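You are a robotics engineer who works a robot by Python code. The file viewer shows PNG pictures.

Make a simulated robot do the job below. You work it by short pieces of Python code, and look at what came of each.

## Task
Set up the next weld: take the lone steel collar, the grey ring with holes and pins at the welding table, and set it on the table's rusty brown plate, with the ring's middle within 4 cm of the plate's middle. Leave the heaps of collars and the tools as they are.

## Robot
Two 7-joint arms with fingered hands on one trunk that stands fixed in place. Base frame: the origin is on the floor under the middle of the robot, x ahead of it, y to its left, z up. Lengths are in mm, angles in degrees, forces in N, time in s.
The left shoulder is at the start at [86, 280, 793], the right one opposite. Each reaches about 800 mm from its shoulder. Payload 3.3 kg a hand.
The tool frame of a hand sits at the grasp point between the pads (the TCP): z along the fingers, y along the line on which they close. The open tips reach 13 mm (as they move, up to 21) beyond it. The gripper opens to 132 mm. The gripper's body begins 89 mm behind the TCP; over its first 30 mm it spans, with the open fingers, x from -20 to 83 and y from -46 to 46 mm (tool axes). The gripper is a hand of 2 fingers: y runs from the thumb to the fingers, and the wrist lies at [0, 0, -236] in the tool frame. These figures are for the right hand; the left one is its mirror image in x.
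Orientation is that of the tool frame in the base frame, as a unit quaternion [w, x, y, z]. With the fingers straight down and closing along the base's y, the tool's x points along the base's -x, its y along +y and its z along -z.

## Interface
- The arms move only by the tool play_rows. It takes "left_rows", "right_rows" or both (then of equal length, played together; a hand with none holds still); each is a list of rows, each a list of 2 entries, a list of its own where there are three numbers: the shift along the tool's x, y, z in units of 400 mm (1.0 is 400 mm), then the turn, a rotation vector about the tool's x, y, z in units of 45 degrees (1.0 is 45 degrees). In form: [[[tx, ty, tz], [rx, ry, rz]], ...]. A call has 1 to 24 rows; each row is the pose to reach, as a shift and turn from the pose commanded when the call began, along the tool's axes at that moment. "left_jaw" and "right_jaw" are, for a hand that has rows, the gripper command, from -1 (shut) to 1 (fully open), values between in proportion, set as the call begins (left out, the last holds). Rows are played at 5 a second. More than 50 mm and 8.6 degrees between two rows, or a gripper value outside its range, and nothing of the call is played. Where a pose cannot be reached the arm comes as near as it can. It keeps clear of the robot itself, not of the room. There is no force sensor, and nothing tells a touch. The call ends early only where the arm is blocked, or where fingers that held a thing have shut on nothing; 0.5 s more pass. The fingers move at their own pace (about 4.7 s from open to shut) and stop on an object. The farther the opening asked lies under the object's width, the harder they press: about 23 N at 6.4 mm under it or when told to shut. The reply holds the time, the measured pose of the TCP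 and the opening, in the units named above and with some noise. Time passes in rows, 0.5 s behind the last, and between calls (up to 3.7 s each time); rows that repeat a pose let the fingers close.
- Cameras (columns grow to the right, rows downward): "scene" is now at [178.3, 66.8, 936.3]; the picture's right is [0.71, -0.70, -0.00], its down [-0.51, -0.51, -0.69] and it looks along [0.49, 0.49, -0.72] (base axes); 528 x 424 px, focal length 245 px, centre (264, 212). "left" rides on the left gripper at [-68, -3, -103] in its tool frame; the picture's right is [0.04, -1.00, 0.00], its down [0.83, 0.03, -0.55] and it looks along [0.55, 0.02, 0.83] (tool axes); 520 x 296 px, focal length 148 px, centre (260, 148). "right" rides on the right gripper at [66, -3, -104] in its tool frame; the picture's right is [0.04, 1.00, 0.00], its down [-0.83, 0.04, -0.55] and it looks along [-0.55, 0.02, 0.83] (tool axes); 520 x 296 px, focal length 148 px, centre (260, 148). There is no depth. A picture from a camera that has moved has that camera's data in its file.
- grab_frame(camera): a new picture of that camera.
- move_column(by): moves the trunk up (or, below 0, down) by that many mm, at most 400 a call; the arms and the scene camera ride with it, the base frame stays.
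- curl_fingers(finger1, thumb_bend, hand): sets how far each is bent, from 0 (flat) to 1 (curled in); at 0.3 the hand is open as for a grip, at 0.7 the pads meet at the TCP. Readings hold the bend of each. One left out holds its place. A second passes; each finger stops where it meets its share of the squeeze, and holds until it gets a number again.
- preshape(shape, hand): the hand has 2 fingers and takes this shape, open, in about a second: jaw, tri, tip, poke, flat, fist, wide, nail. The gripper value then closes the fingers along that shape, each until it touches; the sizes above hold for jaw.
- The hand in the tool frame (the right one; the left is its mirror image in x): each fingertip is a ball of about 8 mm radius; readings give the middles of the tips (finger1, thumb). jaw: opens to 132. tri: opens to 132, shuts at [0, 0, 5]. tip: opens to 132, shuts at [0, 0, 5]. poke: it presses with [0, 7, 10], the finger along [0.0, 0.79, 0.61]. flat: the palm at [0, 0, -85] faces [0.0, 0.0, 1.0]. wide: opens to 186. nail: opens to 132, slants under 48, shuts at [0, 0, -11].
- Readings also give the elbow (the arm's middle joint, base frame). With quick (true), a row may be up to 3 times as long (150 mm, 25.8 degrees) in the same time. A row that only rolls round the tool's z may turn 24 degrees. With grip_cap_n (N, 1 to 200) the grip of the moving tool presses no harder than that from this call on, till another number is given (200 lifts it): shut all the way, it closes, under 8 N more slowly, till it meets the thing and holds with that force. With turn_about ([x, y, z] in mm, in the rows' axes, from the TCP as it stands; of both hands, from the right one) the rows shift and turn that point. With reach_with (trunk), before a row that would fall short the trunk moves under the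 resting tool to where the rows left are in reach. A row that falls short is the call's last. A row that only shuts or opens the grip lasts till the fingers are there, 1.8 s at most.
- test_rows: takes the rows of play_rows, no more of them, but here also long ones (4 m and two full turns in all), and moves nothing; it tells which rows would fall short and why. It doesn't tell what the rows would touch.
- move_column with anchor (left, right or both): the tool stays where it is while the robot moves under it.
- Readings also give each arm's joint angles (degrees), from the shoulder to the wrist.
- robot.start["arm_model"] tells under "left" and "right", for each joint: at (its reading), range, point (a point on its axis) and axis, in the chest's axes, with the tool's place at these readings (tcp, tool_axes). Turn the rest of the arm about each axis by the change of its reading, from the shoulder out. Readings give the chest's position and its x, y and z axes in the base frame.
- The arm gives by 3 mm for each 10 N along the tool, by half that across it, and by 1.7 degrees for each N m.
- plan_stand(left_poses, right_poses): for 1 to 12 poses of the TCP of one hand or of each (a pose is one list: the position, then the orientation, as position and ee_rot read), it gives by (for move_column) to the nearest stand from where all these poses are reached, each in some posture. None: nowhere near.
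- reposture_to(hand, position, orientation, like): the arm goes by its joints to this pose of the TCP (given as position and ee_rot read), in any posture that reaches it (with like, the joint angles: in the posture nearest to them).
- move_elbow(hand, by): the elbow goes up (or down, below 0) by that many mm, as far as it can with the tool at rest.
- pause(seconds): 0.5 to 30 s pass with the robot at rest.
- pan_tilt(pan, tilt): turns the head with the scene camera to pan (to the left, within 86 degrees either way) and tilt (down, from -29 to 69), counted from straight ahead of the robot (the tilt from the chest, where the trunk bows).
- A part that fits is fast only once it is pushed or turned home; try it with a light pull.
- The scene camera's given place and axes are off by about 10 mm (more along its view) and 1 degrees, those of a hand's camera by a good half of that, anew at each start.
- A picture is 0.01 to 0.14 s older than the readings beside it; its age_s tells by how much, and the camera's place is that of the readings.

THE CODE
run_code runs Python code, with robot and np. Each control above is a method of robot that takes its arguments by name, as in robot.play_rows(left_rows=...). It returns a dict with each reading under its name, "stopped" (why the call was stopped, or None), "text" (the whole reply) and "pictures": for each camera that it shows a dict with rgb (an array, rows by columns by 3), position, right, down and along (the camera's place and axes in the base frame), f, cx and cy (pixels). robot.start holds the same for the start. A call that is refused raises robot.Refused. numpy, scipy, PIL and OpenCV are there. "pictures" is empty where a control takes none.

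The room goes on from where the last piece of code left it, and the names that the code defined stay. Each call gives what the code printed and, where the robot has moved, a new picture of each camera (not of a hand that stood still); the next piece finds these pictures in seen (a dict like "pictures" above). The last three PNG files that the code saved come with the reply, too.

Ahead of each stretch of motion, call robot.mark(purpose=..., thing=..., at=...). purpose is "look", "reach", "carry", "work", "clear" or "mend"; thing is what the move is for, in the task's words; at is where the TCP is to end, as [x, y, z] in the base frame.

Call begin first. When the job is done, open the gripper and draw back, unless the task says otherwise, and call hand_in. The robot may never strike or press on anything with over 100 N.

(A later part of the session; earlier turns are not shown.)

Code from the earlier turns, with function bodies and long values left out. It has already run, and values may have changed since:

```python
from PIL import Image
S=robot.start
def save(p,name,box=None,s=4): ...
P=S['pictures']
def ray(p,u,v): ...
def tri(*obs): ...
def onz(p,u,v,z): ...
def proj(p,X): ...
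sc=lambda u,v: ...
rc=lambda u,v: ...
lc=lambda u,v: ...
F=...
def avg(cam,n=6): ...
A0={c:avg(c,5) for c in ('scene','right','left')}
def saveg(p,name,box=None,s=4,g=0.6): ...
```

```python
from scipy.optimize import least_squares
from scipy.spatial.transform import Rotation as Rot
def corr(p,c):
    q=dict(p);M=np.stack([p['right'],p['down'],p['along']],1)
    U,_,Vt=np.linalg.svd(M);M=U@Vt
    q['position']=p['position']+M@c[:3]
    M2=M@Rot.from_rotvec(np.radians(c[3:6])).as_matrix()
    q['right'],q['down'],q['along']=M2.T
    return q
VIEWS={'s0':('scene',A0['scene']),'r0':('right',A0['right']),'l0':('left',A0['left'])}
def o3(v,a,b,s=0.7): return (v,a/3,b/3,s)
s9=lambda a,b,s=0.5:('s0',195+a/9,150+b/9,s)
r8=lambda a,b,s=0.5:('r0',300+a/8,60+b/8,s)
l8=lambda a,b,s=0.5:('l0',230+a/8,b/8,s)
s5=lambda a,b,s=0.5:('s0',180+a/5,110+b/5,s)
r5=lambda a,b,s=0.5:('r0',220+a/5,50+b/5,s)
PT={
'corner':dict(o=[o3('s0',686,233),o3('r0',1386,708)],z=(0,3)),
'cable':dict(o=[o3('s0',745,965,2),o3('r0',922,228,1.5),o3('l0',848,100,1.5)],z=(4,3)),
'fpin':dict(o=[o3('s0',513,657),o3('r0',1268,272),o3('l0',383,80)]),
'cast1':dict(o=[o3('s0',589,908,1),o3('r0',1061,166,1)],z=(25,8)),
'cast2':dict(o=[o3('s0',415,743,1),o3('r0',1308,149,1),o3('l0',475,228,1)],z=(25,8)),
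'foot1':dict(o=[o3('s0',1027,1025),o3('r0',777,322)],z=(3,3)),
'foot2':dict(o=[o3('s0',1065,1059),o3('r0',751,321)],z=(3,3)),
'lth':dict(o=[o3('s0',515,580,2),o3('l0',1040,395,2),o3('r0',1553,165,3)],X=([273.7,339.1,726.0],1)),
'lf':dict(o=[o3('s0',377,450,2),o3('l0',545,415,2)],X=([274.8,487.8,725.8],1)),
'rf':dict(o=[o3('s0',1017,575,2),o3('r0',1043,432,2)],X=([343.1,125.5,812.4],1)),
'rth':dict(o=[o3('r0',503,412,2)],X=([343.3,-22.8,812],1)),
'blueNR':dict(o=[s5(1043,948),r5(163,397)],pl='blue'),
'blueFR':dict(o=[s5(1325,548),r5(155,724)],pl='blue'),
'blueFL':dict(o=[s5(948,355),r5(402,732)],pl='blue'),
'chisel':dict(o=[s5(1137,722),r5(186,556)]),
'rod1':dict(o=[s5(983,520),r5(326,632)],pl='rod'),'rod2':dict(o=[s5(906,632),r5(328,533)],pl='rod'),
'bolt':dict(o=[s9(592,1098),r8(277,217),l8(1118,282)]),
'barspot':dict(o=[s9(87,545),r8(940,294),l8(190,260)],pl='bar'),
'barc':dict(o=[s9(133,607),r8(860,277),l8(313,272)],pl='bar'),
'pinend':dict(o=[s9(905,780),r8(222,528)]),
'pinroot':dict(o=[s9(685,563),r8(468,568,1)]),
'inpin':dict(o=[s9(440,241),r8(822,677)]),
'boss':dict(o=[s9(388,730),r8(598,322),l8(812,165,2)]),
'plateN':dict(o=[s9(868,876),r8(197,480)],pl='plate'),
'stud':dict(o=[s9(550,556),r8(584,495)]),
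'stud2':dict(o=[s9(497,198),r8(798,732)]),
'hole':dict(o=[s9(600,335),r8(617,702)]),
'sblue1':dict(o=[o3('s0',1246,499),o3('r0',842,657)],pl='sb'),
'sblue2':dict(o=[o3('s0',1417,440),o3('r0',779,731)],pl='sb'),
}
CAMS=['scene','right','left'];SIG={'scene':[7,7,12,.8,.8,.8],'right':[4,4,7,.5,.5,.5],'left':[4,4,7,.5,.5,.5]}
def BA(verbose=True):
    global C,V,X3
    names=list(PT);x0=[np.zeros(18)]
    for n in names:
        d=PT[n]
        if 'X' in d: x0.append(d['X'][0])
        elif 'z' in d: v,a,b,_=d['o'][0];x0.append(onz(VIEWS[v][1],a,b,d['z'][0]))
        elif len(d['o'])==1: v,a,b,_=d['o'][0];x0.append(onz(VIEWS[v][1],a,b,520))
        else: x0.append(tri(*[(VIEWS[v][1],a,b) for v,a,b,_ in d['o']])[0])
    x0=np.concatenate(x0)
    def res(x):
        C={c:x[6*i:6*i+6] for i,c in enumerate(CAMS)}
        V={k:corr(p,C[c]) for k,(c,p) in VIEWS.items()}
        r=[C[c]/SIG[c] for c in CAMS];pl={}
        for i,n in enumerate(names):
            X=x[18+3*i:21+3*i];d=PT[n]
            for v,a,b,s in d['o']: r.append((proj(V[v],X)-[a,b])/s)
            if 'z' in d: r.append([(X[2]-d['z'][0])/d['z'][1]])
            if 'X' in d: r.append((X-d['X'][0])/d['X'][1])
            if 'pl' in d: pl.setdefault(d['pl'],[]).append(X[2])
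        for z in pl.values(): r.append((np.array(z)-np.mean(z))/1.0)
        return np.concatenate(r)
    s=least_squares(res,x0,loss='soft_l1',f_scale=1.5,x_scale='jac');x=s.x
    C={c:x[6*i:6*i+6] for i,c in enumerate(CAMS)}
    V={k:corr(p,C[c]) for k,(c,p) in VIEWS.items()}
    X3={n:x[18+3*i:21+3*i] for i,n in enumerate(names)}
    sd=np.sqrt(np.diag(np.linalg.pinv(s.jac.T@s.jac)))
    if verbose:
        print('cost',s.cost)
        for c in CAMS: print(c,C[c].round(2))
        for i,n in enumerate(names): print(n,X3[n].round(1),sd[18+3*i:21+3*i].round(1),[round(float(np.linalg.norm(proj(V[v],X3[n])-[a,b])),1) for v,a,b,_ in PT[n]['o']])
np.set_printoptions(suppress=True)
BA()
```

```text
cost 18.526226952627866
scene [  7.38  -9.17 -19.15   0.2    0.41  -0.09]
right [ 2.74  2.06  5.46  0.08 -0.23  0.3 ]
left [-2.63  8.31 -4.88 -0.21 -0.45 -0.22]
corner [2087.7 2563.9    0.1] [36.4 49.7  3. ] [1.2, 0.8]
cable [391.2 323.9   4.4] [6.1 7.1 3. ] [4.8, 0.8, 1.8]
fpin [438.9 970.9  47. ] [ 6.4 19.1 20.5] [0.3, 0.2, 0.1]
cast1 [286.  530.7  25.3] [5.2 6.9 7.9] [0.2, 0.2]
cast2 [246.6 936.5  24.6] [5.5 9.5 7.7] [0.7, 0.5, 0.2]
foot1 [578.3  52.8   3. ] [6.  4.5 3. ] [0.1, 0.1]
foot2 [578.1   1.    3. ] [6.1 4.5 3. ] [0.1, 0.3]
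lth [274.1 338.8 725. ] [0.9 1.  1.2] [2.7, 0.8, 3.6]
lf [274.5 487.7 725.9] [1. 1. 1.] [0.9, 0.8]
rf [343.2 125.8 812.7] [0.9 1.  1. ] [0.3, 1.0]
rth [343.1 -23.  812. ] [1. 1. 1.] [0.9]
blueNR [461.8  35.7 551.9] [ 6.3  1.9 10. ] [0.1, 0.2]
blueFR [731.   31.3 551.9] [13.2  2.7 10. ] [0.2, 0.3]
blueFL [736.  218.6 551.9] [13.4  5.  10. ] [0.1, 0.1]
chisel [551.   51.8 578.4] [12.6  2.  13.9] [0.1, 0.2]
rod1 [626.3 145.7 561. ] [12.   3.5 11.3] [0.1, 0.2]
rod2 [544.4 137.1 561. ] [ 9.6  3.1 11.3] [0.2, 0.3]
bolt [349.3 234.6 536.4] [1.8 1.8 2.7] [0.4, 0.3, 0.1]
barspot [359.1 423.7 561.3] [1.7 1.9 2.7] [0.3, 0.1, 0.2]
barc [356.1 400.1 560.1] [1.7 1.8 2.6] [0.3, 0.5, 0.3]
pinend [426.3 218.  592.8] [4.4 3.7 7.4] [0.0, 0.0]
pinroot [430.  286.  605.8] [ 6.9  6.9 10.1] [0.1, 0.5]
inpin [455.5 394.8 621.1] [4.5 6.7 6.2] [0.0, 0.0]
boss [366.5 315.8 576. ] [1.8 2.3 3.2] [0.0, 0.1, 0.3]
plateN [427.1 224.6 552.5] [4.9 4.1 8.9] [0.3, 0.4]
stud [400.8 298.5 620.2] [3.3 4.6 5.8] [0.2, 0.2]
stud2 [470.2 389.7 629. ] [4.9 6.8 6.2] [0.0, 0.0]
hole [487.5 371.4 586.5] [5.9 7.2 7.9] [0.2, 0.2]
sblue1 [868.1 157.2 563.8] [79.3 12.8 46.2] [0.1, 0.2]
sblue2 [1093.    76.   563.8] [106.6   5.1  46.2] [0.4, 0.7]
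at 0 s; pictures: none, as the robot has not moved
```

```python
import cv2
from scipy.ndimage import map_coordinates
rim_s=[s9(*a)[1:3] for a in [(285,330),(296,385),(335,440),(400,485),(480,513),(560,521),(640,510),(710,478),(760,425),(781,360),(770,290),(730,225),(660,180),(590,160),(510,157),(430,172),(360,205),(305,260)]]
rim_r=[r8(*a)[1:3] for a in [(487,645),(510,595),(560,543),(630,497),(710,465),(800,452),(880,465),(940,502),(968,555),(970,610),(945,670),(890,730),(820,772),(740,797),(660,805)]]
def circ(c,n,r,N=360):
    n=n/np.linalg.norm(n);a=np.cross([0,1,0],n);a/=np.linalg.norm(a);b=np.cross(n,a)
    t=np.linspace(0,2*np.pi,N,endpoint=False)[:,None];return c+r*(np.cos(t)*a+np.sin(t)*b)
def dcurve(uv,pts):
    pts=np.array(pts);d=np.linalg.norm(uv[None]-pts[:,None],axis=2);i=d.argmin(1)
    t=uv[(i+1)%len(uv)]-uv[i-1];t/=np.linalg.norm(t,axis=1)[:,None];e=pts-uv[i]
    return e[:,0]*t[:,1]-e[:,1]*t[:,0]
def fitrim(obs,x0=[430,345,635,0,0,60]):
    def r(x):
        cc=circ(x[:3],np.array([x[3],x[4],1]),x[5])
        return np.concatenate([dcurve(proj(p,cc),pts) for p,pts in obs])
    s=least_squares(r,x0);return s.x.round(3),np.std(s.fun)
print(fitrim([(V['s0'],rim_s),(V['r0'],rim_r)]))
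def topview(p,z,x0=330,x1=800,y0=100,y1=500,s=2.5,g=0.7):
    xs=np.arange(x1,x0,-1/s);ys=np.arange(y1,y0,-1/s)
    X,Y=np.meshgrid(xs,ys,indexing='ij');W=np.stack([X,Y,np.full_like(X,z)],-1)
    uv=proj(p,W).astype(np.float32)-0.5
    a=p.get('rgbf',p['rgb'].astype(float));a=(255*(a/255)**g).astype(np.uint8)
    im=cv2.remap(a,uv[...,0],uv[...,1],cv2.INTER_CUBIC)
    im[((W-p['position'])@p['along'])<0]=0
    for x in range(int(np.ceil(x0/50)*50),x1,50):
        r=int((x1-x)*s);cv2.putText(im,str(x),(2,r),0,0.5,(255,255,0),1)
        for y in range(int(np.ceil(y0/50)*50),y1,50):
            c=int((y1-y)*s);cv2.drawMarker(im,(c,r),(0,255,0),cv2.MARKER_CROSS,7,1);cv2.putText(im,str(y),(c-12,14),0,0.5,(255,255,0),1)
    return im
Image.fromarray(topview(V['s0'],550)).save('a.png')
Image.fromarray(topview(V['r0'],550)).save('b.png')
```

```text
(array([436.402, 339.113, 638.652,  -0.024,  -0.167,  55.533]), np.float64(0.40893425861353977))
at 0 s; pictures: a.png, b.png
```

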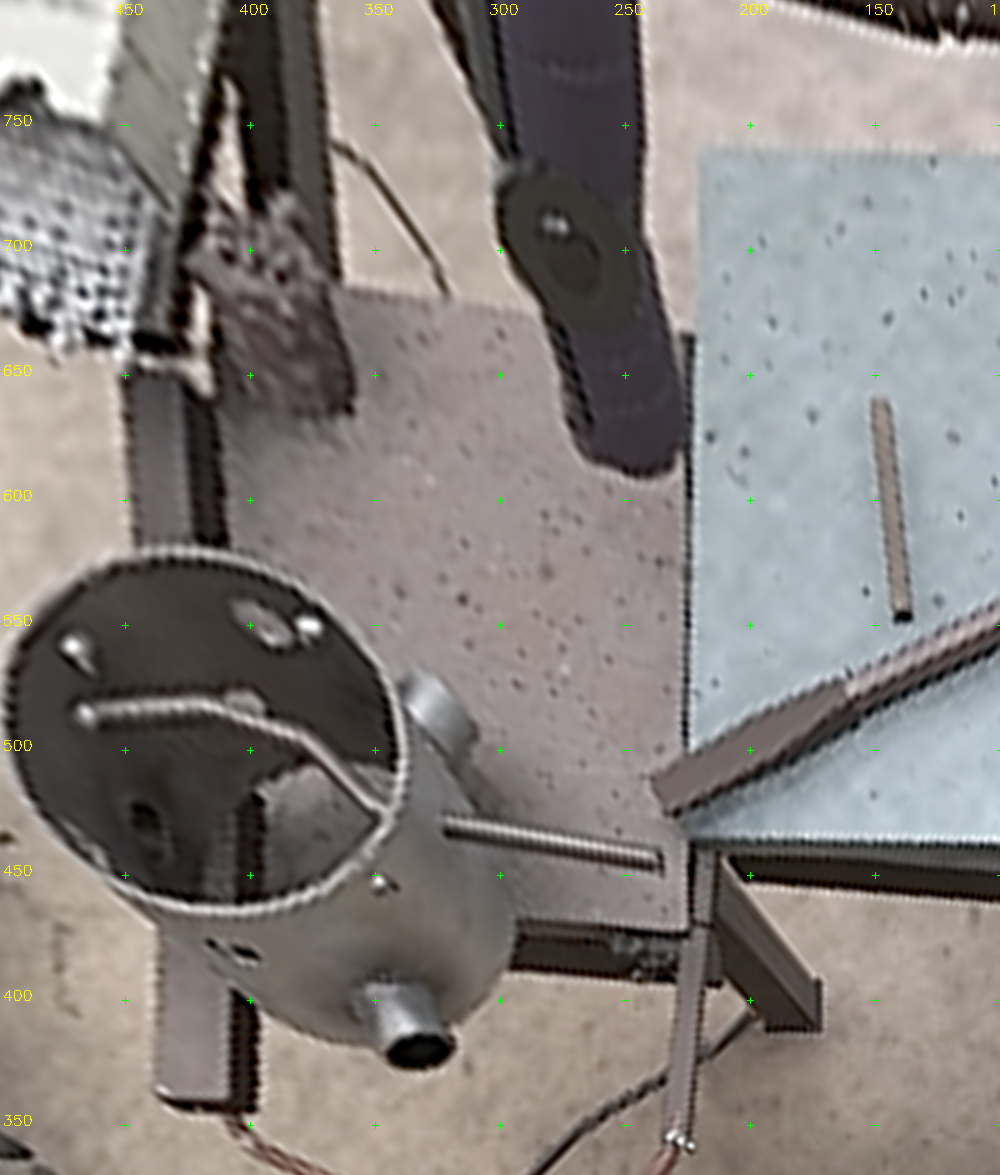

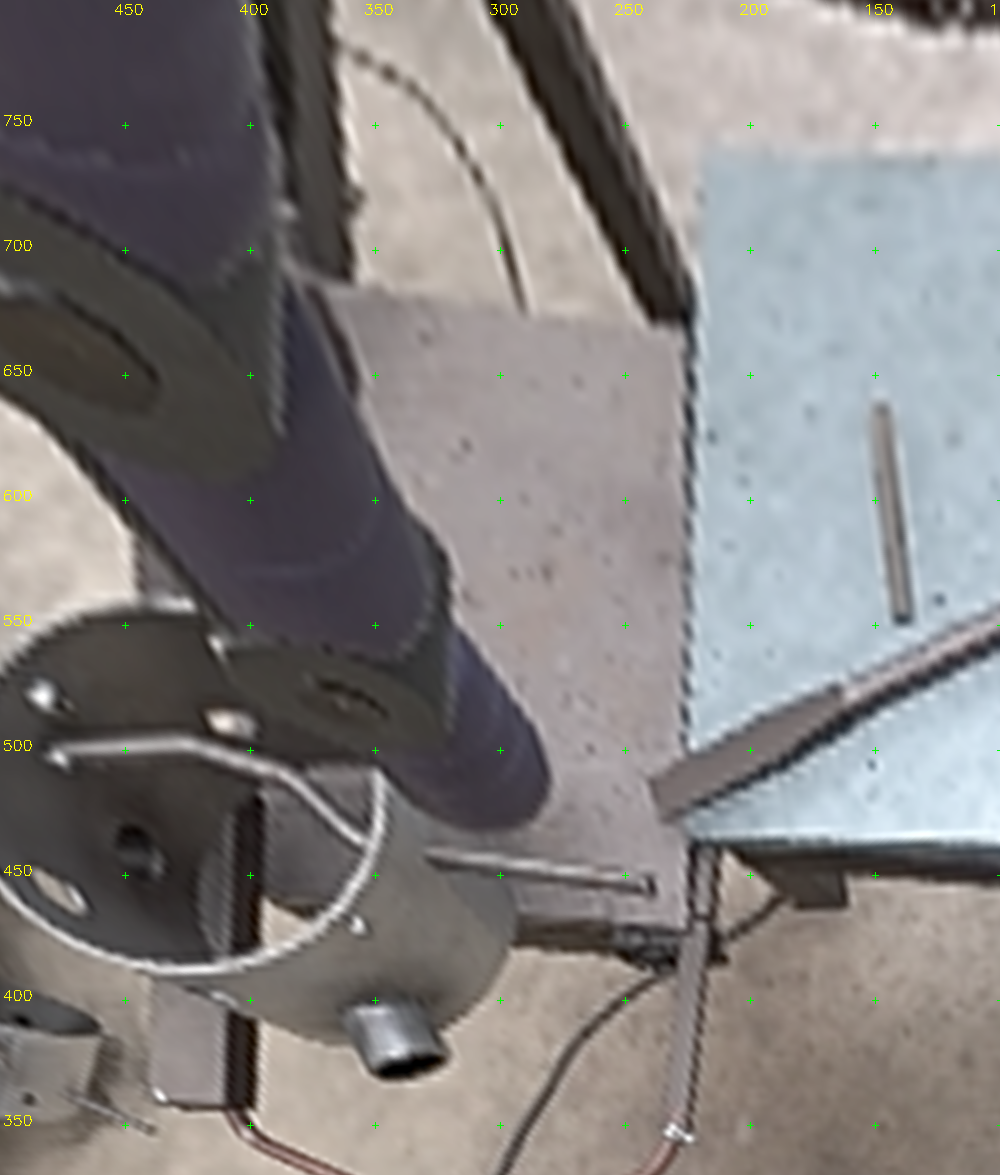

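```python
def Rq(q): return Rot.from_quat([q[1],q[2],q[3],q[0]])
Tr=np.array(S['right_position']);Rr=Rq(S['right_ee_rot'])
for n,(a,b) in {'j2':((1110,449),(1126,550)),'j3':((1030,533),(1078,450))}.items():
    X,e=tri((V['s0'],a[0]/3,a[1]/3),(V['r0'],b[0]/3,b[1]/3));print(n,Rr.inv().apply(X-Tr).round(1),e)
def toolplane(p,T,R,s=6):
    ys=np.arange(-100,100,1/s);zs=np.arange(-120,30,1/s);Z,Y=np.meshgrid(zs,ys,indexing='ij')
    W=T+R.apply(np.stack([0*Y,Y,Z],-1).reshape(-1,3));uv=(proj(p,W).reshape(*Y.shape,2)-0.5).astype(np.float32)
    a=(255*(p['rgb']/255)**0.6).astype(np.uint8);im=cv2.remap(a,uv[...,0],uv[...,1],cv2.INTER_CUBIC)
    for z in range(-120,30,10):
        cv2.putText(im,str(z),(0,(z+120)*s),0,0.5,(255,255,0),1)
        for y in range(-100,100,10):
            cv2.drawMarker(im,((y+100)*s,(z+120)*s),(0,255,0),cv2.MARKER_CROSS,5,1);cv2.putText(im,str(y),((y+100)*s-10,12),0,0.45,(255,255,0),1)
    return im
Image.fromarray(toolplane(V['s0'],Tr,Rr)).save('a.png')
Image.fromarray(toolplane(V['r0'],Tr,Rr)).save('b.png')
```

```text
j2 [ 10.2  57.3 -50.1] [0.1, 0.1]
j3 [  6.5  70.9 -15.9] [0.6, 0.6]
at 0 s; pictures: a.png, b.png
```

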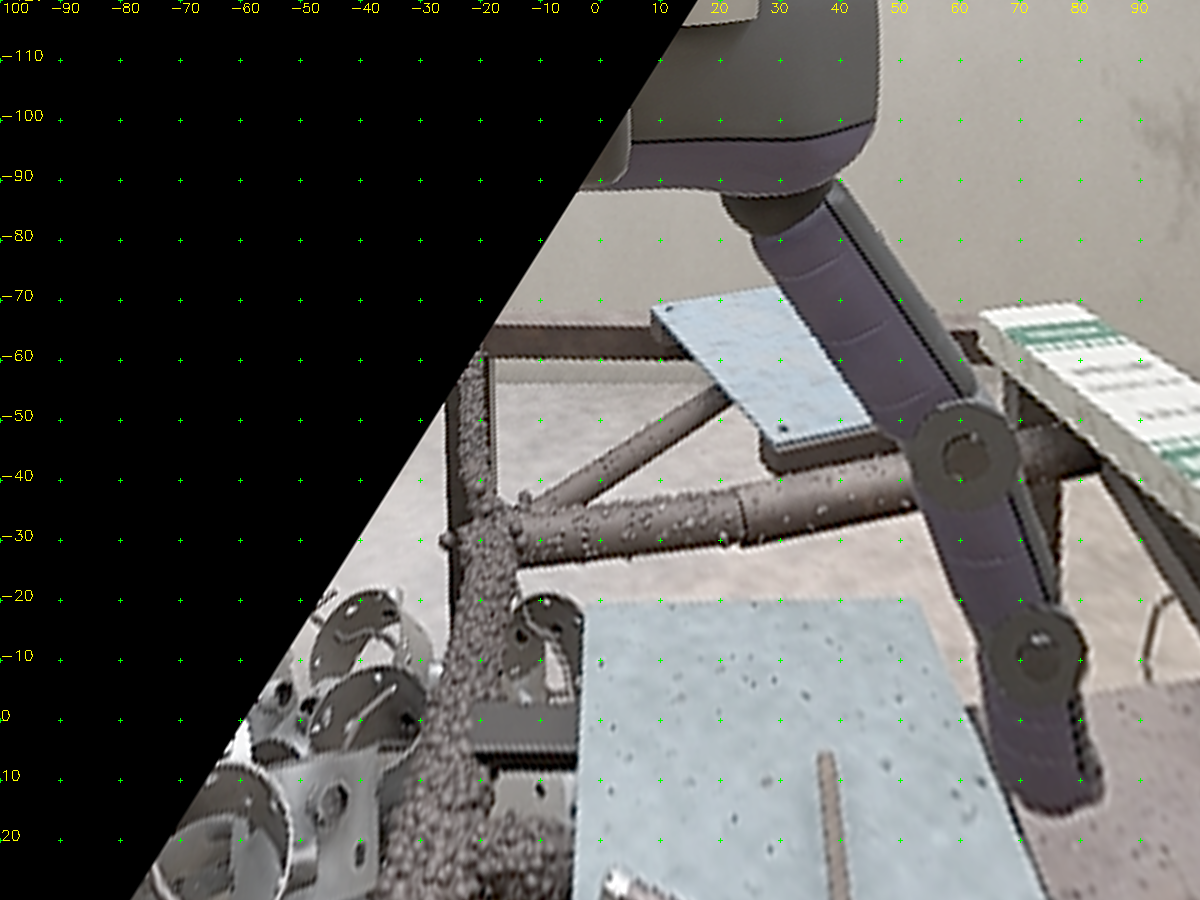

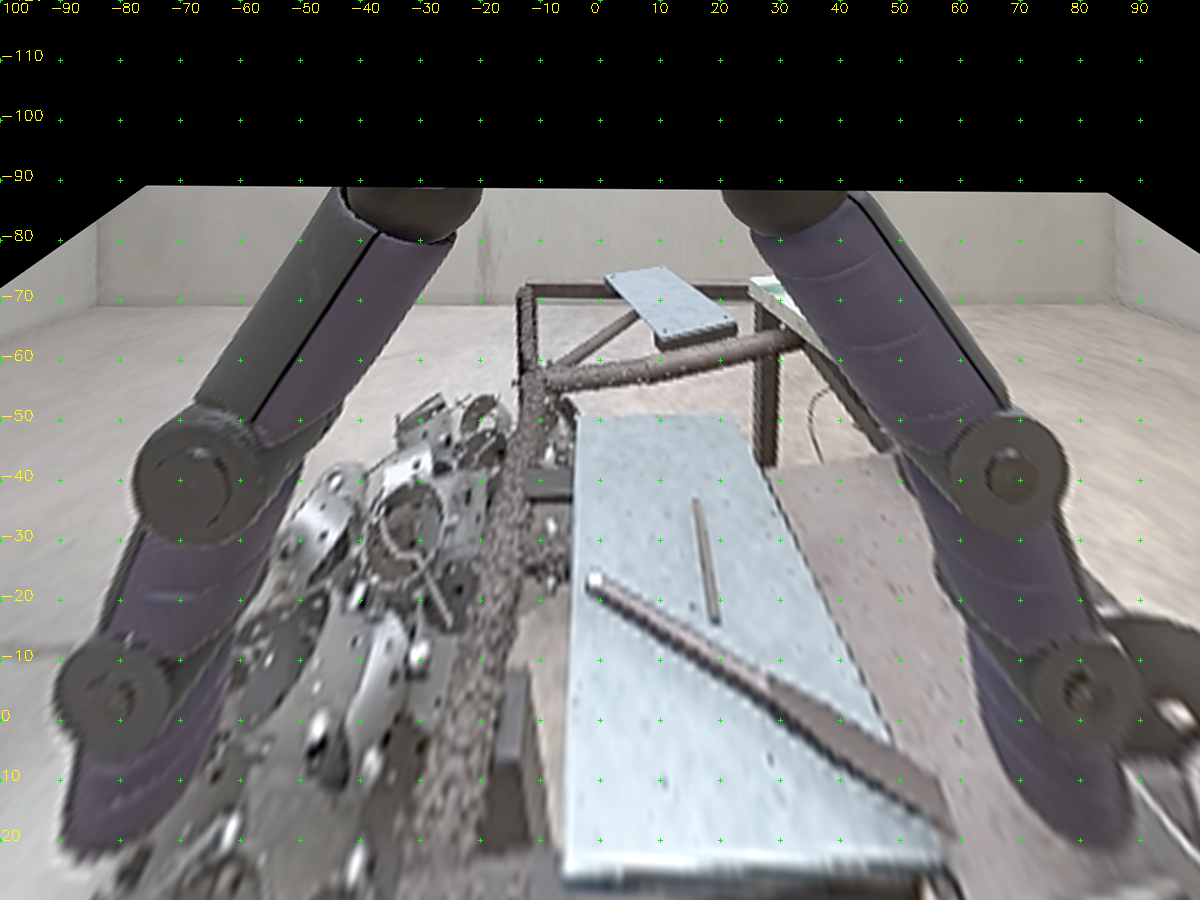

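```python
def unwrap(p,c,n,r,inner,s=4):
    n=np.array(n,float);n/=np.linalg.norm(n);a=np.cross([0,1,0],n);a/=np.linalg.norm(a);b=np.cross(n,a)
    th=np.radians(np.arange(-180,180,1/s));h=np.arange(-5,100,1/s);H,T=np.meshgrid(h,th,indexing='ij')
    N=np.cos(T)[...,None]*a+np.sin(T)[...,None]*b;W=c+r*N-H[...,None]*n
    uv=(proj(p,W)-0.5).astype(np.float32);im=cv2.remap((255*(p['rgb']/255)**0.55).astype(np.uint8),uv[...,0],uv[...,1],cv2.INTER_CUBIC)
    vis=((p['position']-W)*N).sum(-1)>0
    im[vis==inner]=0
    return im
def unw(p,c,n,r):
    im=np.maximum(unwrap(p,c,n,r-1.5,True),unwrap(p,c,n,r+1.5,False))
    for t in range(-180,180,15): cv2.putText(im,str(t),((t+180)*4-10,12),0,0.45,(255,255,0),1);cv2.line(im,((t+180)*4,14),((t+180)*4,22),(0,255,0))
    for h in range(0,100,10): cv2.putText(im,str(h),(0,(h+5)*4+4),0,0.45,(255,255,0),1)
    return im
c0=np.array([436.4,339.1,638.65]);n0=np.array([-0.024,-0.167,1])
Image.fromarray(np.vstack([unw(V['s0'],c0,n0,55.5),unw(V['r0'],c0,n0,55.5)])).save('a.png')
```

```text
at 0 s; pictures: a.png
```

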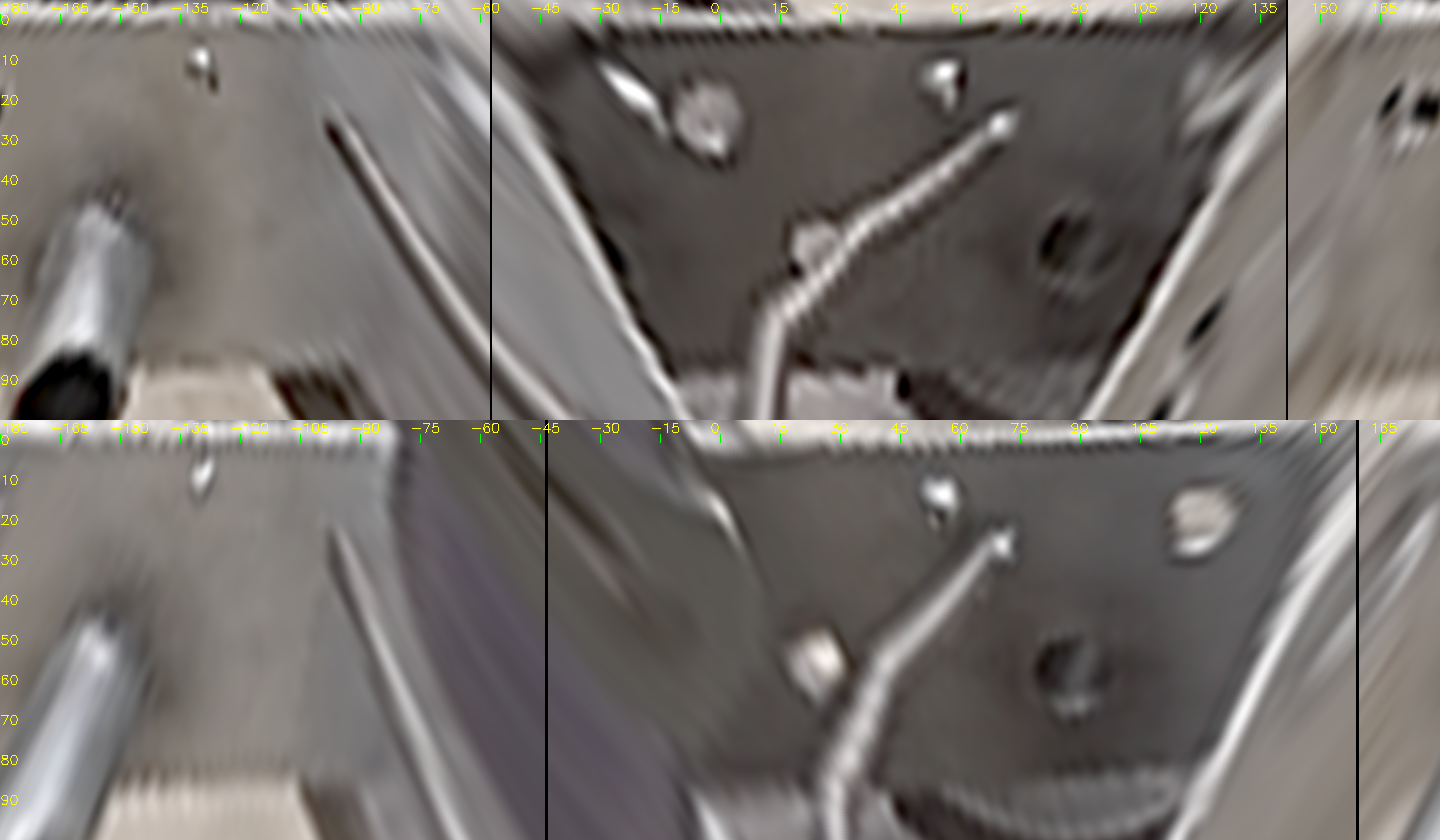

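```python
cmd={'p':np.array(S['left_position'],float),'R':Rq(S['left_ee_rot'])}
def toolR(n,az):
    z=-np.array(n,float)/np.linalg.norm(n);y=np.array([np.cos(np.radians(az)),np.sin(np.radians(az)),0]);y-=z*(y@z);y/=np.linalg.norm(y)
    return Rot.from_matrix(np.stack([np.cross(y,z),y,z],1))
def q(R): x=R.as_quat();return [float(x[3]),*map(float,x[:3])]
def torows(poses):
    return [[(cmd['R'].inv().apply(p-cmd['p'])/400).tolist(),(np.degrees((cmd['R'].inv()*R).as_rotvec())/45).tolist()] for p,R in poses]
def line(p,R,N):
    rv=(cmd['R'].inv()*R).as_rotvec();out=[]
    for i in range(1,N+1):
        t=i/N;t=t*t*(3-2*t);out.append((cmd['p']+(np.array(p)-cmd['p'])*t,cmd['R']*Rot.from_rotvec(rv*t)))
    return out
def play(poses,**k):
    r=robot.play_rows(left_rows=torows(poses),**k)
    cmd['p'],cmd['R']=poses[-1]
    for a in ('stopped','time','left_position','left_ee_rot','left_finger_gap','left_fingertips','left_joint angles','left_elbow','chest position'): print(a,r.get(a))
    return r
nn=n0/np.linalg.norm(n0);Rg=toolR(nn,102);pre=c0+nn*48
print(pre,q(Rg))
print(robot.test_rows(left_rows=torows(line(pre,Rg,8)+[(c0-nn*13,Rg),(c0+[0,0,25],Rg),(np.array([555,313,655.]),toolR([0,0,1],102)),(np.array([555,313,620.]),toolR([0,0,1],102)),(np.array([555,313,740.]),toolR([0,0,1],102))]))['text'])
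```

```text
[435.26405391 331.19570846 685.98108705] [0.020630593563507188, -0.1064269435500472, 0.9908105078694621, 0.08088400207254175]
left hand would fall short: row 7, 8, 11, 12, 13 (row 7: joint 2, 5 at its end (1 is at the shoulder); short by 9.0 mm and 1.0 degrees; the last pose is in reach with the trunk moved by 100.0 mm; with reach_with the robot looks for a place from which the rows are in reach)
left fingertips at the last pose, as now bent (base frame): [[539.0, 384.0, 736.0], [570.0, 238.0, 736.0]]
at 0 s; pictures: scene
```

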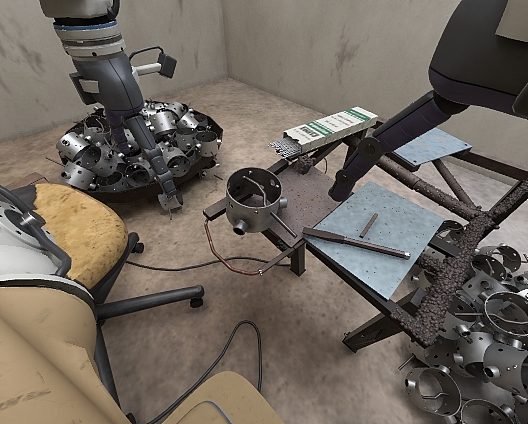

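```python
Rv=toolR([0,0,1],102)
poses=[(pre,Rg),(c0-nn*13,Rg),(c0+[0,0,25],Rg),(np.array([555,313,655.]),Rv),(np.array([555,313,615.]),Rv),(np.array([540,330,720.]),Rv)]
r=robot.plan_stand(left_poses=[[*map(float,p),*q(R)] for p,R in poses]);print(r['text'])
AM=S['arm_model']['left']
def fk(j,am=AM):
    R=np.eye(3);t=np.zeros(3);pts=[]
    for i in range(7):
        pt=np.array(am['point'][i]);pts.append(R@pt+t)
        Ri=Rot.from_rotvec(np.array(am['axis'][i])*np.radians(j[i]-am['at'][i])).as_matrix()
        t=R@(pt-Ri@pt)+t;R=R@Ri
    return R@np.array(am['tcp'])+t,R@np.array(am['tool_axes']).T,np.array(pts)
ch=np.array(S['chest position']);CA=np.array(S['chest axes']).T
p,R,pts=fk(AM['at']);print(ch+CA@p,(CA@R).round(2),(ch+pts@CA.T).round())
lo,hi=np.array(AM['range']).T
def ik(p,R,j0,ch=ch,CA=CA):
    def r(j):
        a,b,_=fk(j);return np.concatenate([ch+CA@a-p,np.degrees(Rot.from_matrix(CA@b@R.as_matrix().T).as_rotvec())*5,(j-j0)*0.02])
    s=least_squares(r,np.clip(j0,lo+1.1,hi-1.1),bounds=(lo+1,hi-1));return s.x,np.linalg.norm(s.fun[:6])
for dz in (0,60,100,150,200):
    j=np.array(AM['at']);print(dz)
    for p,R in poses:
        j,e=ik(p,R,j,ch+[0,0,dz]);print('  ',j.round(),round(e,1))
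```

```text
by: 100.0
[272.94836 412.11866 733.37644] [[-1.  0.  0.]
 [ 0.  1.  0.]
 [-0.  0. -1.]] [[  88.  215.  793.]
 [  87.  281.  793.]
 [  68.  333.  860.]
 [  49.  453. 1026.]
 [ 230.  371. 1010.]
 [ 272.  412.  970.]
 [ 272.  412.  915.]]
0
   [ -17.  146.   54.  107.  -83.   34. -108.] 12.7
   [ -25.  146.   52.  109.  -79.   26. -104.] 0.0
   [ -21.  146.   54.  107.  -83.   31. -108.] 3.7
   [ -38.  146.   64.   79.  -83.   27. -126.] 45.7
   [ -44.  146.   68.   77.  -83.   22. -127.] 36.9
   [ -25.  146.   56.   80.  -83.   35. -128.] 53.9
60
   [ -27.  146.   55.  110.  -80.   26. -103.] 0.0
   [ -35.  144.   52.  112.  -75.   17. -100.] 0.0
   [ -29.  144.   54.  111.  -78.   23. -102.] 0.0
   [ -48.  146.   70.   77.  -83.   19. -127.] 33.3
   [ -55.  146.   74.   75.  -83.   14. -128.] 27.9
   [ -35.  146.   60.   79.  -83.   30. -128.] 35.1
100
   [-31. 146.  51. 112. -74.  21. -99.] 0.0
   [-39. 145.  48. 112. -69.  12. -99.] 0.0
   [-33. 145.  50. 112. -73.  17. -99.] 0.0
   [ -55.  146.   74.   75.  -83.   14. -128.] 27.9
   [ -63.  146.   79.   72.  -83.    8. -130.] 24.9
   [ -41.  146.   63.   78.  -83.   25. -128.] 25.4
150
   [-38. 146.  49. 113. -70.  14. -97.] 0.0
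   [-46. 146.  46. 110. -65.   5. -98.] 0.0
   [-41. 145.  48. 112. -68.  10. -98.] 0.0
   [ -65.  146.   81.   72.  -83.    6. -130.] 24.5
   [ -65.  146.   72.   74.  -73.    9. -128.] 26.9
   [ -50.  146.   69.   75.  -83.   19. -129.] 16.5
200
   [-46. 146.  49. 111. -67.   6. -97.] 0.0
   [ -56.  146.   47.  106.  -62.   -1. -100.] 0.0
   [-50. 145.  49. 109. -66.   3. -99.] 0.0
   [ -65.  146.   69.   74.  -71.    9. -127.] 28.2
   [ -65.  146.   60.   77.  -60.   10. -123.] 36.4
   [ -60.  146.   75.   72.  -83.   11. -130.] 11.4
at 0 s; pictures: scene
```

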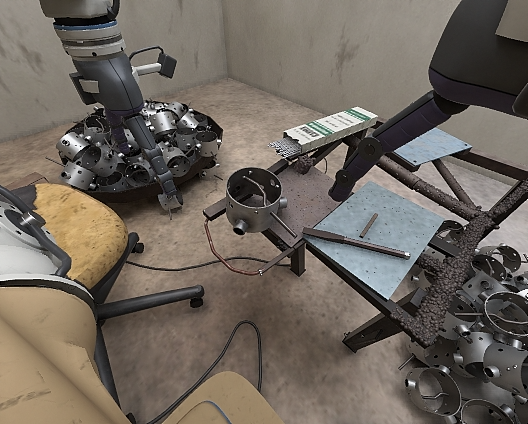

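```python
def pit(R,a): return R*Rot.from_rotvec([0,np.radians(a),0])
print(pit(Rv,-20).apply([0,0,1]))
for a in (-45,-35,-25,-15,15,30):
  for dz in (0,80):
    j=np.array(AM['at']);print('pitch',a,'dz',dz)
    p0,R0=cmd['p'],cmd['R']
    for p,R in poses:
        R=pit(R,a)
        for t in (.33,.66,1):
            j,e=ik(p0+(p-p0)*t,R0*Rot.from_rotvec((R0.inv()*R).as_rotvec()*t),j,ch+[0,0,dz])
        p0,R0=p,R
        print('  ',j.round(),round(e,1),(ch+[0,0,dz]+CA@fk(j)[2][3]).round())
```

```text
[ 0.33454618  0.07110999 -0.93969262]
pitch -45 dz 0
   [-13. 146.  57. 143. -80.  -6. -72.] 40.0 [ 233.  424. 1002.]
   [-27. 146.  53. 143. -82. -22. -67.] 47.1 [283. 425. 957.]
   [-15. 146.  52. 143. -77. -12. -72.] 43.7 [244. 425. 993.]
   [-26. 144.  51. 124. -65. -21. -87.] 0.0 [274. 436. 957.]
   [-32. 144.  49. 125. -63. -28. -86.] 0.0 [292. 433. 936.]
   [-15. 139.  54. 124. -70.  -9. -92.] 0.0 [232. 454. 979.]
pitch -45 dz 80
   [-33. 146.  54. 143. -83. -27. -66.] 49.1 [ 297.  425. 1018.]
   [-46. 146.  45. 143. -83. -48. -60.] 37.8 [325. 427. 963.]
   [-38. 146.  50. 143. -83. -36. -63.] 45.3 [309. 426. 997.]
   [-44. 141.  56. 123. -67. -36. -87.] 0.0 [310. 444. 970.]
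   [-50. 142.  54. 121. -62. -42. -89.] 0.0 [321. 442. 944.]
   [-32. 136.  59. 128. -73. -25. -88.] 0.0 [ 273.  465. 1005.]
pitch -35 dz 0
   [ -7. 146.  52. 143. -73.   2. -75.] 9.4 [ 212.  425. 1015.]
   [-19. 146.  47. 143. -73. -12. -72.] 19.0 [256. 426. 983.]
   [ -9. 146.  48. 143. -71.  -3. -75.] 13.8 [ 222.  426. 1008.]
   [-22. 146.  47. 115. -60.  -4. -94.] 0.0 [268. 426. 972.]
   [-28. 146.  46. 116. -58. -11. -93.] 0.0 [284. 427. 953.]
   [-12. 143.  49. 113. -65.   6. -99.] 0.0 [230. 439. 994.]
pitch -35 dz 80
   [-29. 146.  56. 143. -81. -15. -67.] 21.4 [ 288.  424. 1031.]
   [-43. 146.  51. 143. -83. -32. -63.] 14.0 [319. 425. 978.]
   [-33. 146.  51. 143. -79. -22. -67.] 19.7 [ 296.  425. 1018.]
   [-40. 142.  55. 116. -63. -19. -95.] 0.0 [304. 442. 986.]
   [-46. 142.  53. 114. -59. -25. -96.] 0.0 [316. 440. 963.]
   [-29. 137.  57. 119. -69. -10. -96.] 0.0 [ 269.  460. 1017.]
pitch -25 dz 0
   [ -5. 146.  49. 135. -70.  12. -83.] 0.0 [ 206.  426. 1018.]
   [-14. 145.  45. 139. -68.  -1. -79.] 0.0 [241. 430. 992.]
   [ -8. 145.  47. 137. -70.   7. -82.] 0.0 [ 217.  432. 1007.]
   [ -28.  146.   55.  102.  -68.    8. -104.] 0.0 [283. 424. 957.]
   [ -32.  145.   53.  105.  -64.    3. -102.] 0.0 [294. 428. 939.]
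   [ -19.  145.   55.   99.  -74.   17. -110.] 0.0 [253. 430. 983.]
pitch -25 dz 80
   [-21. 146.  49. 140. -71.  -5. -74.] 0.0 [ 265.  426. 1055.]
   [-33. 146.  45. 139. -70. -19. -73.] 0.0 [ 298.  427. 1014.]
   [-26. 145.  47. 140. -71. -11. -75.] 0.0 [ 276.  431. 1039.]
   [ -36.  146.   49.  106.  -59.   -2. -101.] 0.0 [ 305.  426. 1005.]
   [ -42.  146.   48.  105.  -56.   -7. -101.] 0.0 [317. 426. 982.]
   [ -26.  142.   51.  108.  -65.    6. -103.] 0.0 [ 271.  442. 1034.]
pitch -15 dz 0
   [ -9. 146.  51. 124. -74.  23. -93.] 0.0 [ 223.  425. 1008.]
   [-17. 144.  47. 128. -70.  11. -89.] 0.0 [248. 436. 982.]
   [-12. 144.  49. 126. -73.  18. -92.] 0.0 [231. 433. 998.]
   [ -38.  146.   70.   86.  -83.   14. -118.] 6.3 [307. 421. 925.]
   [ -44.  146.   72.   87.  -82.    9. -117.] 0.0 [320. 422. 901.]
   [ -25.  146.   62.   86.  -83.   24. -121.] 11.5 [274. 423. 969.]
pitch -15 dz 80
   [-20. 146.  47. 130. -68.   8. -85.] 0.0 [ 261.  426. 1058.]
   [-30. 145.  43. 130. -65.  -4. -85.] 0.0 [ 289.  431. 1023.]
   [-23. 145.  45. 130. -67.   3. -86.] 0.0 [ 270.  432. 1045.]
   [ -44.  146.   62.   91.  -72.    8. -113.] 0.0 [321. 423. 977.]
   [ -49.  146.   61.   91.  -68.    4. -112.] 0.0 [329. 424. 955.]
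   [ -36.  144.   64.   92.  -79.   15. -116.] 0.0 [ 297.  433. 1009.]
pitch 15 dz 0
   [ -20.  146.   48.  100.  -83.   44. -117.] 46.8 [259. 426. 980.]
   [ -30.  146.   50.   97.  -83.   37. -117.] 26.3 [290. 426. 947.]
   [ -23.  146.   48.   98.  -83.   41. -118.] 38.0 [271. 426. 969.]
   [ -38.  146.   59.   75.  -83.   38. -130.] 90.1 [308. 423. 922.]
   [ -44.  146.   62.   74.  -83.   34. -131.] 81.2 [320. 423. 900.]
   [ -26.  146.   51.   78.  -83.   45. -132.] 99.4 [279. 425. 960.]
pitch 15 dz 80
   [ -34.  146.   53.   97.  -83.   35. -114.] 23.2 [ 300.  425. 1014.]
   [ -45.  146.   56.   93.  -83.   27. -116.] 10.2 [323. 424. 971.]
   [ -38.  146.   54.   95.  -83.   32. -116.] 16.9 [309. 425. 999.]
   [ -50.  146.   65.   71.  -83.   29. -132.] 74.6 [330. 422. 954.]
   [ -57.  146.   70.   69.  -83.   24. -133.] 70.4 [338. 421. 927.]
   [ -38.  146.   56.   75.  -83.   38. -132.] 75.5 [ 309.  424. 1000.]
pitch 30 dz 0
   [ -23.  146.   43.   96.  -83.   52. -121.] 85.1 [270. 427. 969.]
   [ -32.  146.   45.   91.  -83.   47. -123.] 65.6 [296. 427. 937.]
   [ -26.  146.   43.   94.  -83.   50. -122.] 77.2 [279. 427. 958.]
   [ -38.  146.   54.   74.  -83.   48. -132.] 136.1 [310. 425. 918.]
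   [ -44.  146.   56.   72.  -83.   44. -133.] 127.7 [321. 424. 897.]
   [ -28.  146.   46.   78.  -83.   55. -133.] 145.6 [284. 427. 954.]
pitch 30 dz 80
   [ -36.  146.   48.   91.  -83.   45. -121.] 61.1 [ 305.  426. 1004.]
   [ -46.  146.   51.   86.  -83.   38. -124.] 49.2 [325. 425. 964.]
   [ -40.  146.   48.   89.  -83.   43. -123.] 55.7 [313. 426. 990.]
   [ -50.  146.   60.   70.  -83.   40. -134.] 121.5 [330. 423. 953.]
   [ -56.  146.   63.   67.  -83.   35. -135.] 117.6 [337. 423. 929.]
   [ -39.  146.   51.   74.  -83.   48. -134.] 122.7 [311. 425. 995.]
at 0 s; pictures: none, as the robot has not moved
```

```python
PITCH=-23
Rg=pit(toolR(nn,102),PITCH);Rp=pit(Rv,PITCH)
zt=Rg.apply([0,0,1]);g=c0-nn*18-zt*5;pre=g-zt*62
print(g,pre)
print(robot.test_rows(left_rows=torows(line(pre,Rg,8)+[(g,Rg),(g+[0,0,35],Rg),(np.array([550,313,650.]),Rp),(np.array([550,313,612.]),Rp),(np.array([515,308,700.]),Rp),(np.array([440,340,740.]),Rp)]))['text'])
```

```text
[434.80932286 340.9006973  625.32572284] [409.80277699 326.47438823 680.19424086]
every row is in reach
left fingertips at the last pose, as now bent (base frame): [[426.0, 411.0, 737.0], [457.0, 266.0, 737.0]]
at 0 s; pictures: scene
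```

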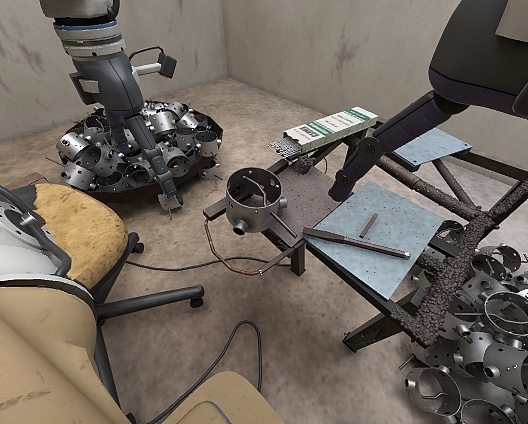

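```python
robot.mark(purpose="reach",thing="lone steel collar",at=g.round().tolist())
r1=play(line(pre,Rg,9))
A1={c:avg(c,3) for c in ('scene','left')}
saveg(A1['left'],'a.png',None,3,0.7)
saveg(A1['scene'],'b.png',(180,90,380,260),6,0.7)
```

```text
stopped None
time 2.9
left_position [410.1, 324.1, 680.7]
left_ee_rot [0.218, -0.088, 0.967, 0.099]
left_finger_gap 131.9
left_fingertips [[-0.8, 73.9, 4.9], [0.3, -74.8, 4.7]]
left_joint angles [-1.1, 146.6, 49.2, 140.3, -68.3, 16.1, -78.1]
left_elbow [190.1, 423.6, 1025.0]
chest position [72.1, 1.7, 798.2]
at 3 s; pictures: scene, left, a.png, b.png
```

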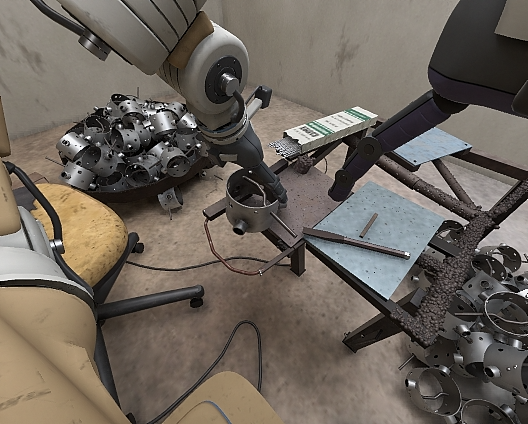

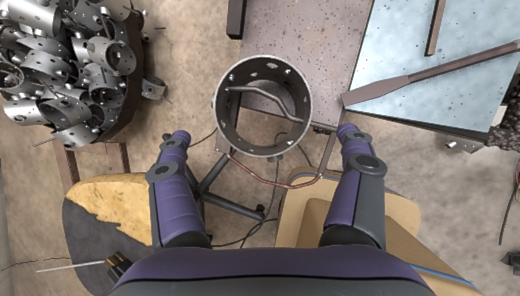

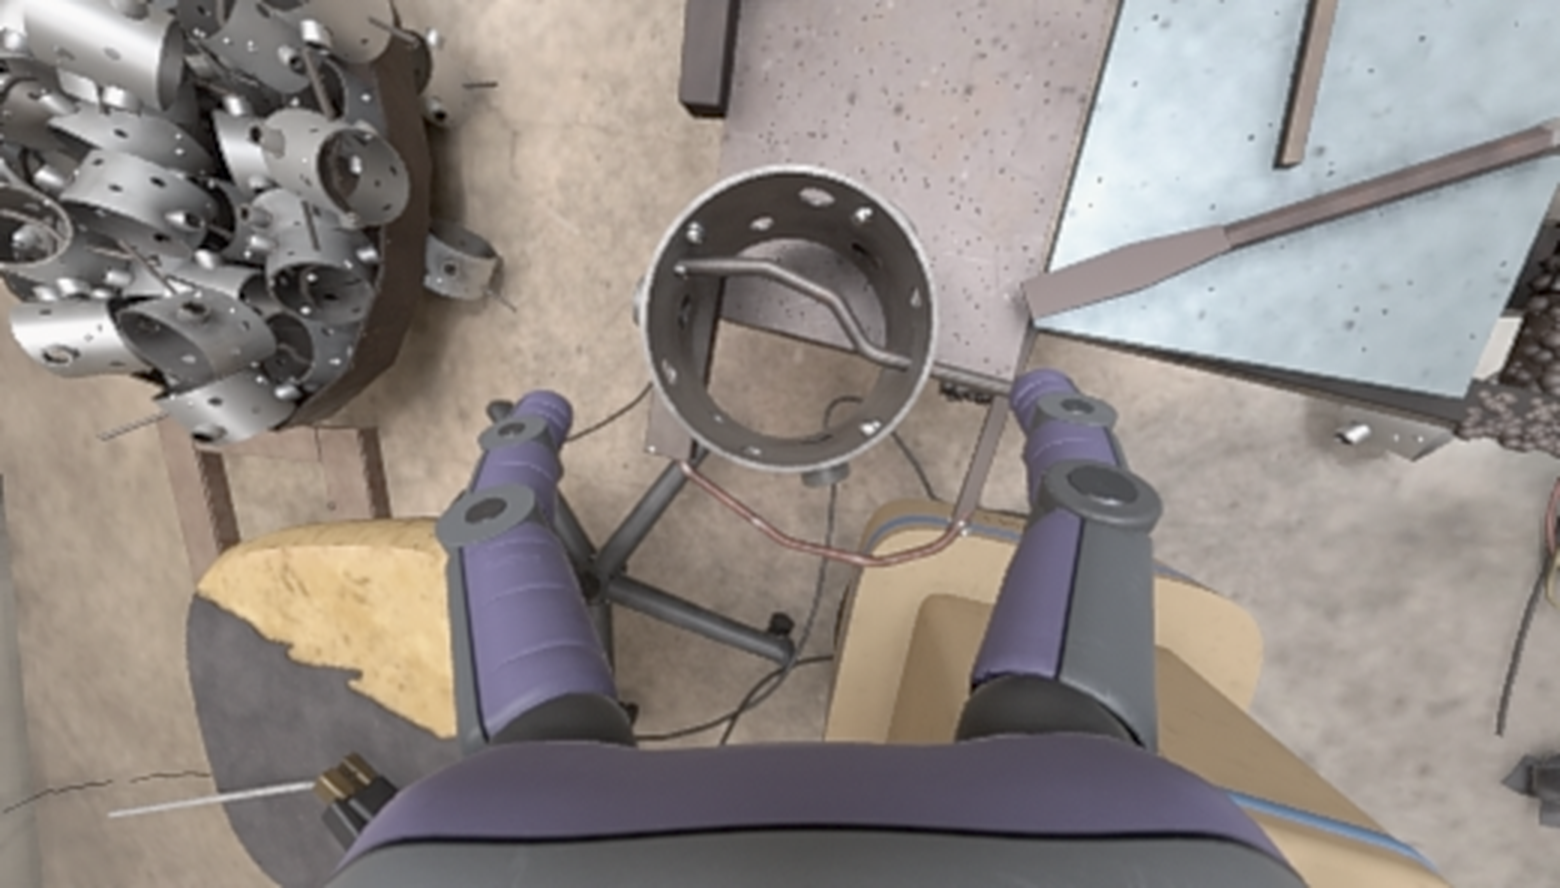

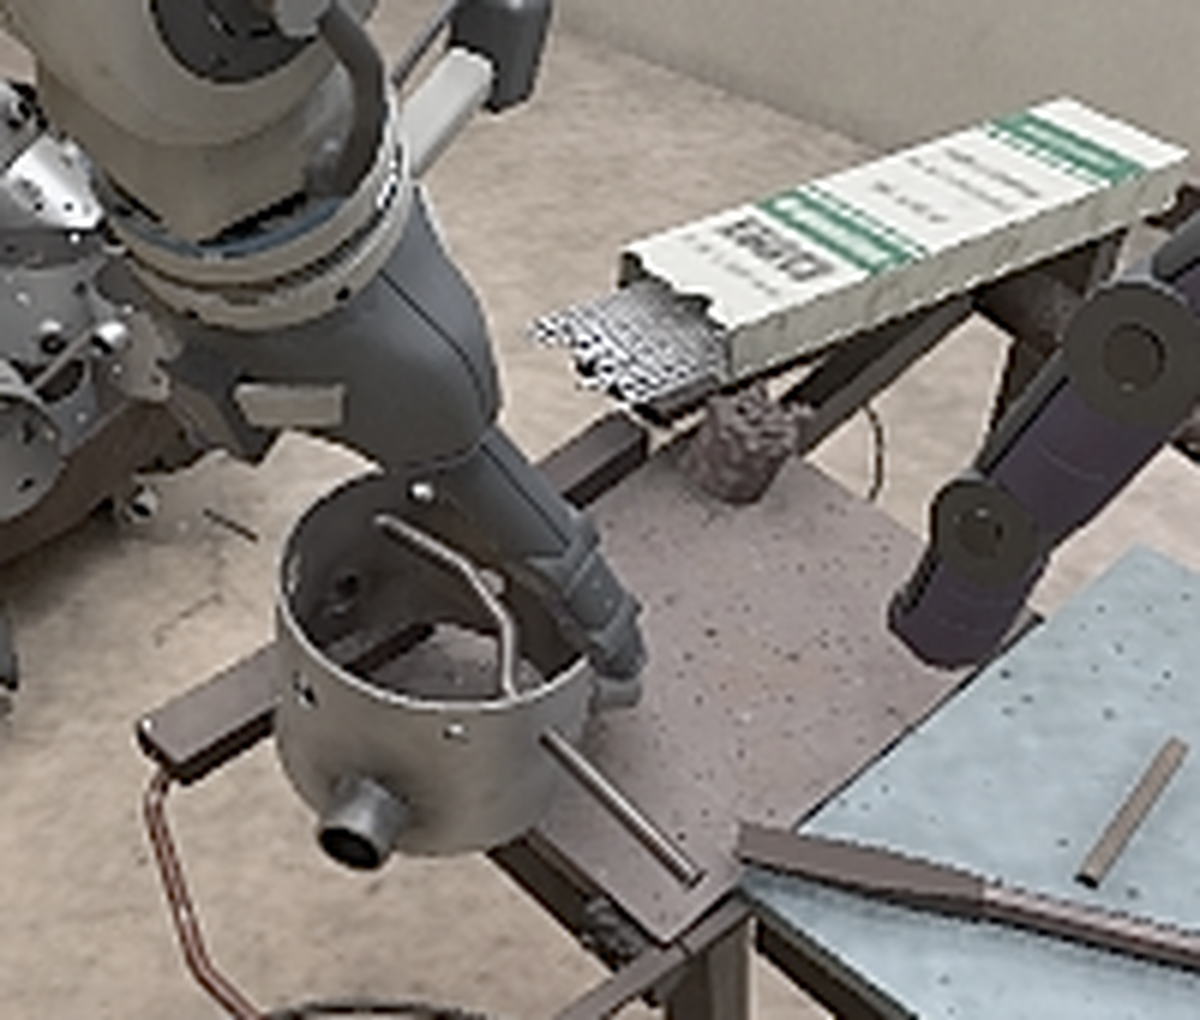

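```python
saveg(A1['left'],'a.png',(200,40,360,195),8,0.8)
print(A1['left']['position'],A1['scene']['position'],A1['scene']['along'])
pl1=corr(A1['left'],C['left'])
for n in ('blueNR','rod2','bolt','barspot','inpin','stud2','hole','plateN','fpin','boss','pinend','stud'): print(n,((proj(pl1,X3[n])-[200,40])*8).round(),(proj(pl1,X3[n])*3).round())
Image.fromarray(topview(pl1,548)).save('b.png')
```

```text
[427.8 306.7 801.8] [178.9  66.4 936. ] [ 0.4874  0.4944 -0.7197]
blueNR [2328.  755.] [1473.  403.]
rod2 [1882.  145.] [1306.  174.]
bolt [ 951. 1075.] [957. 523.]
barspot [128. 874.] [648. 448.]
inpin [198. 382.] [674. 263.]
stud2 [222. 271.] [683. 222.]
hole [422. 267.] [758. 220.]
plateN [1116.  745.] [1018.  399.]
fpin [-230.  502.] [514. 308.]
boss [596. 961.] [824. 480.]
pinend [1241.  765.] [1065.  407.]
stud [725. 835.] [872. 433.]
at 3 s; pictures: a.png, b.png
```

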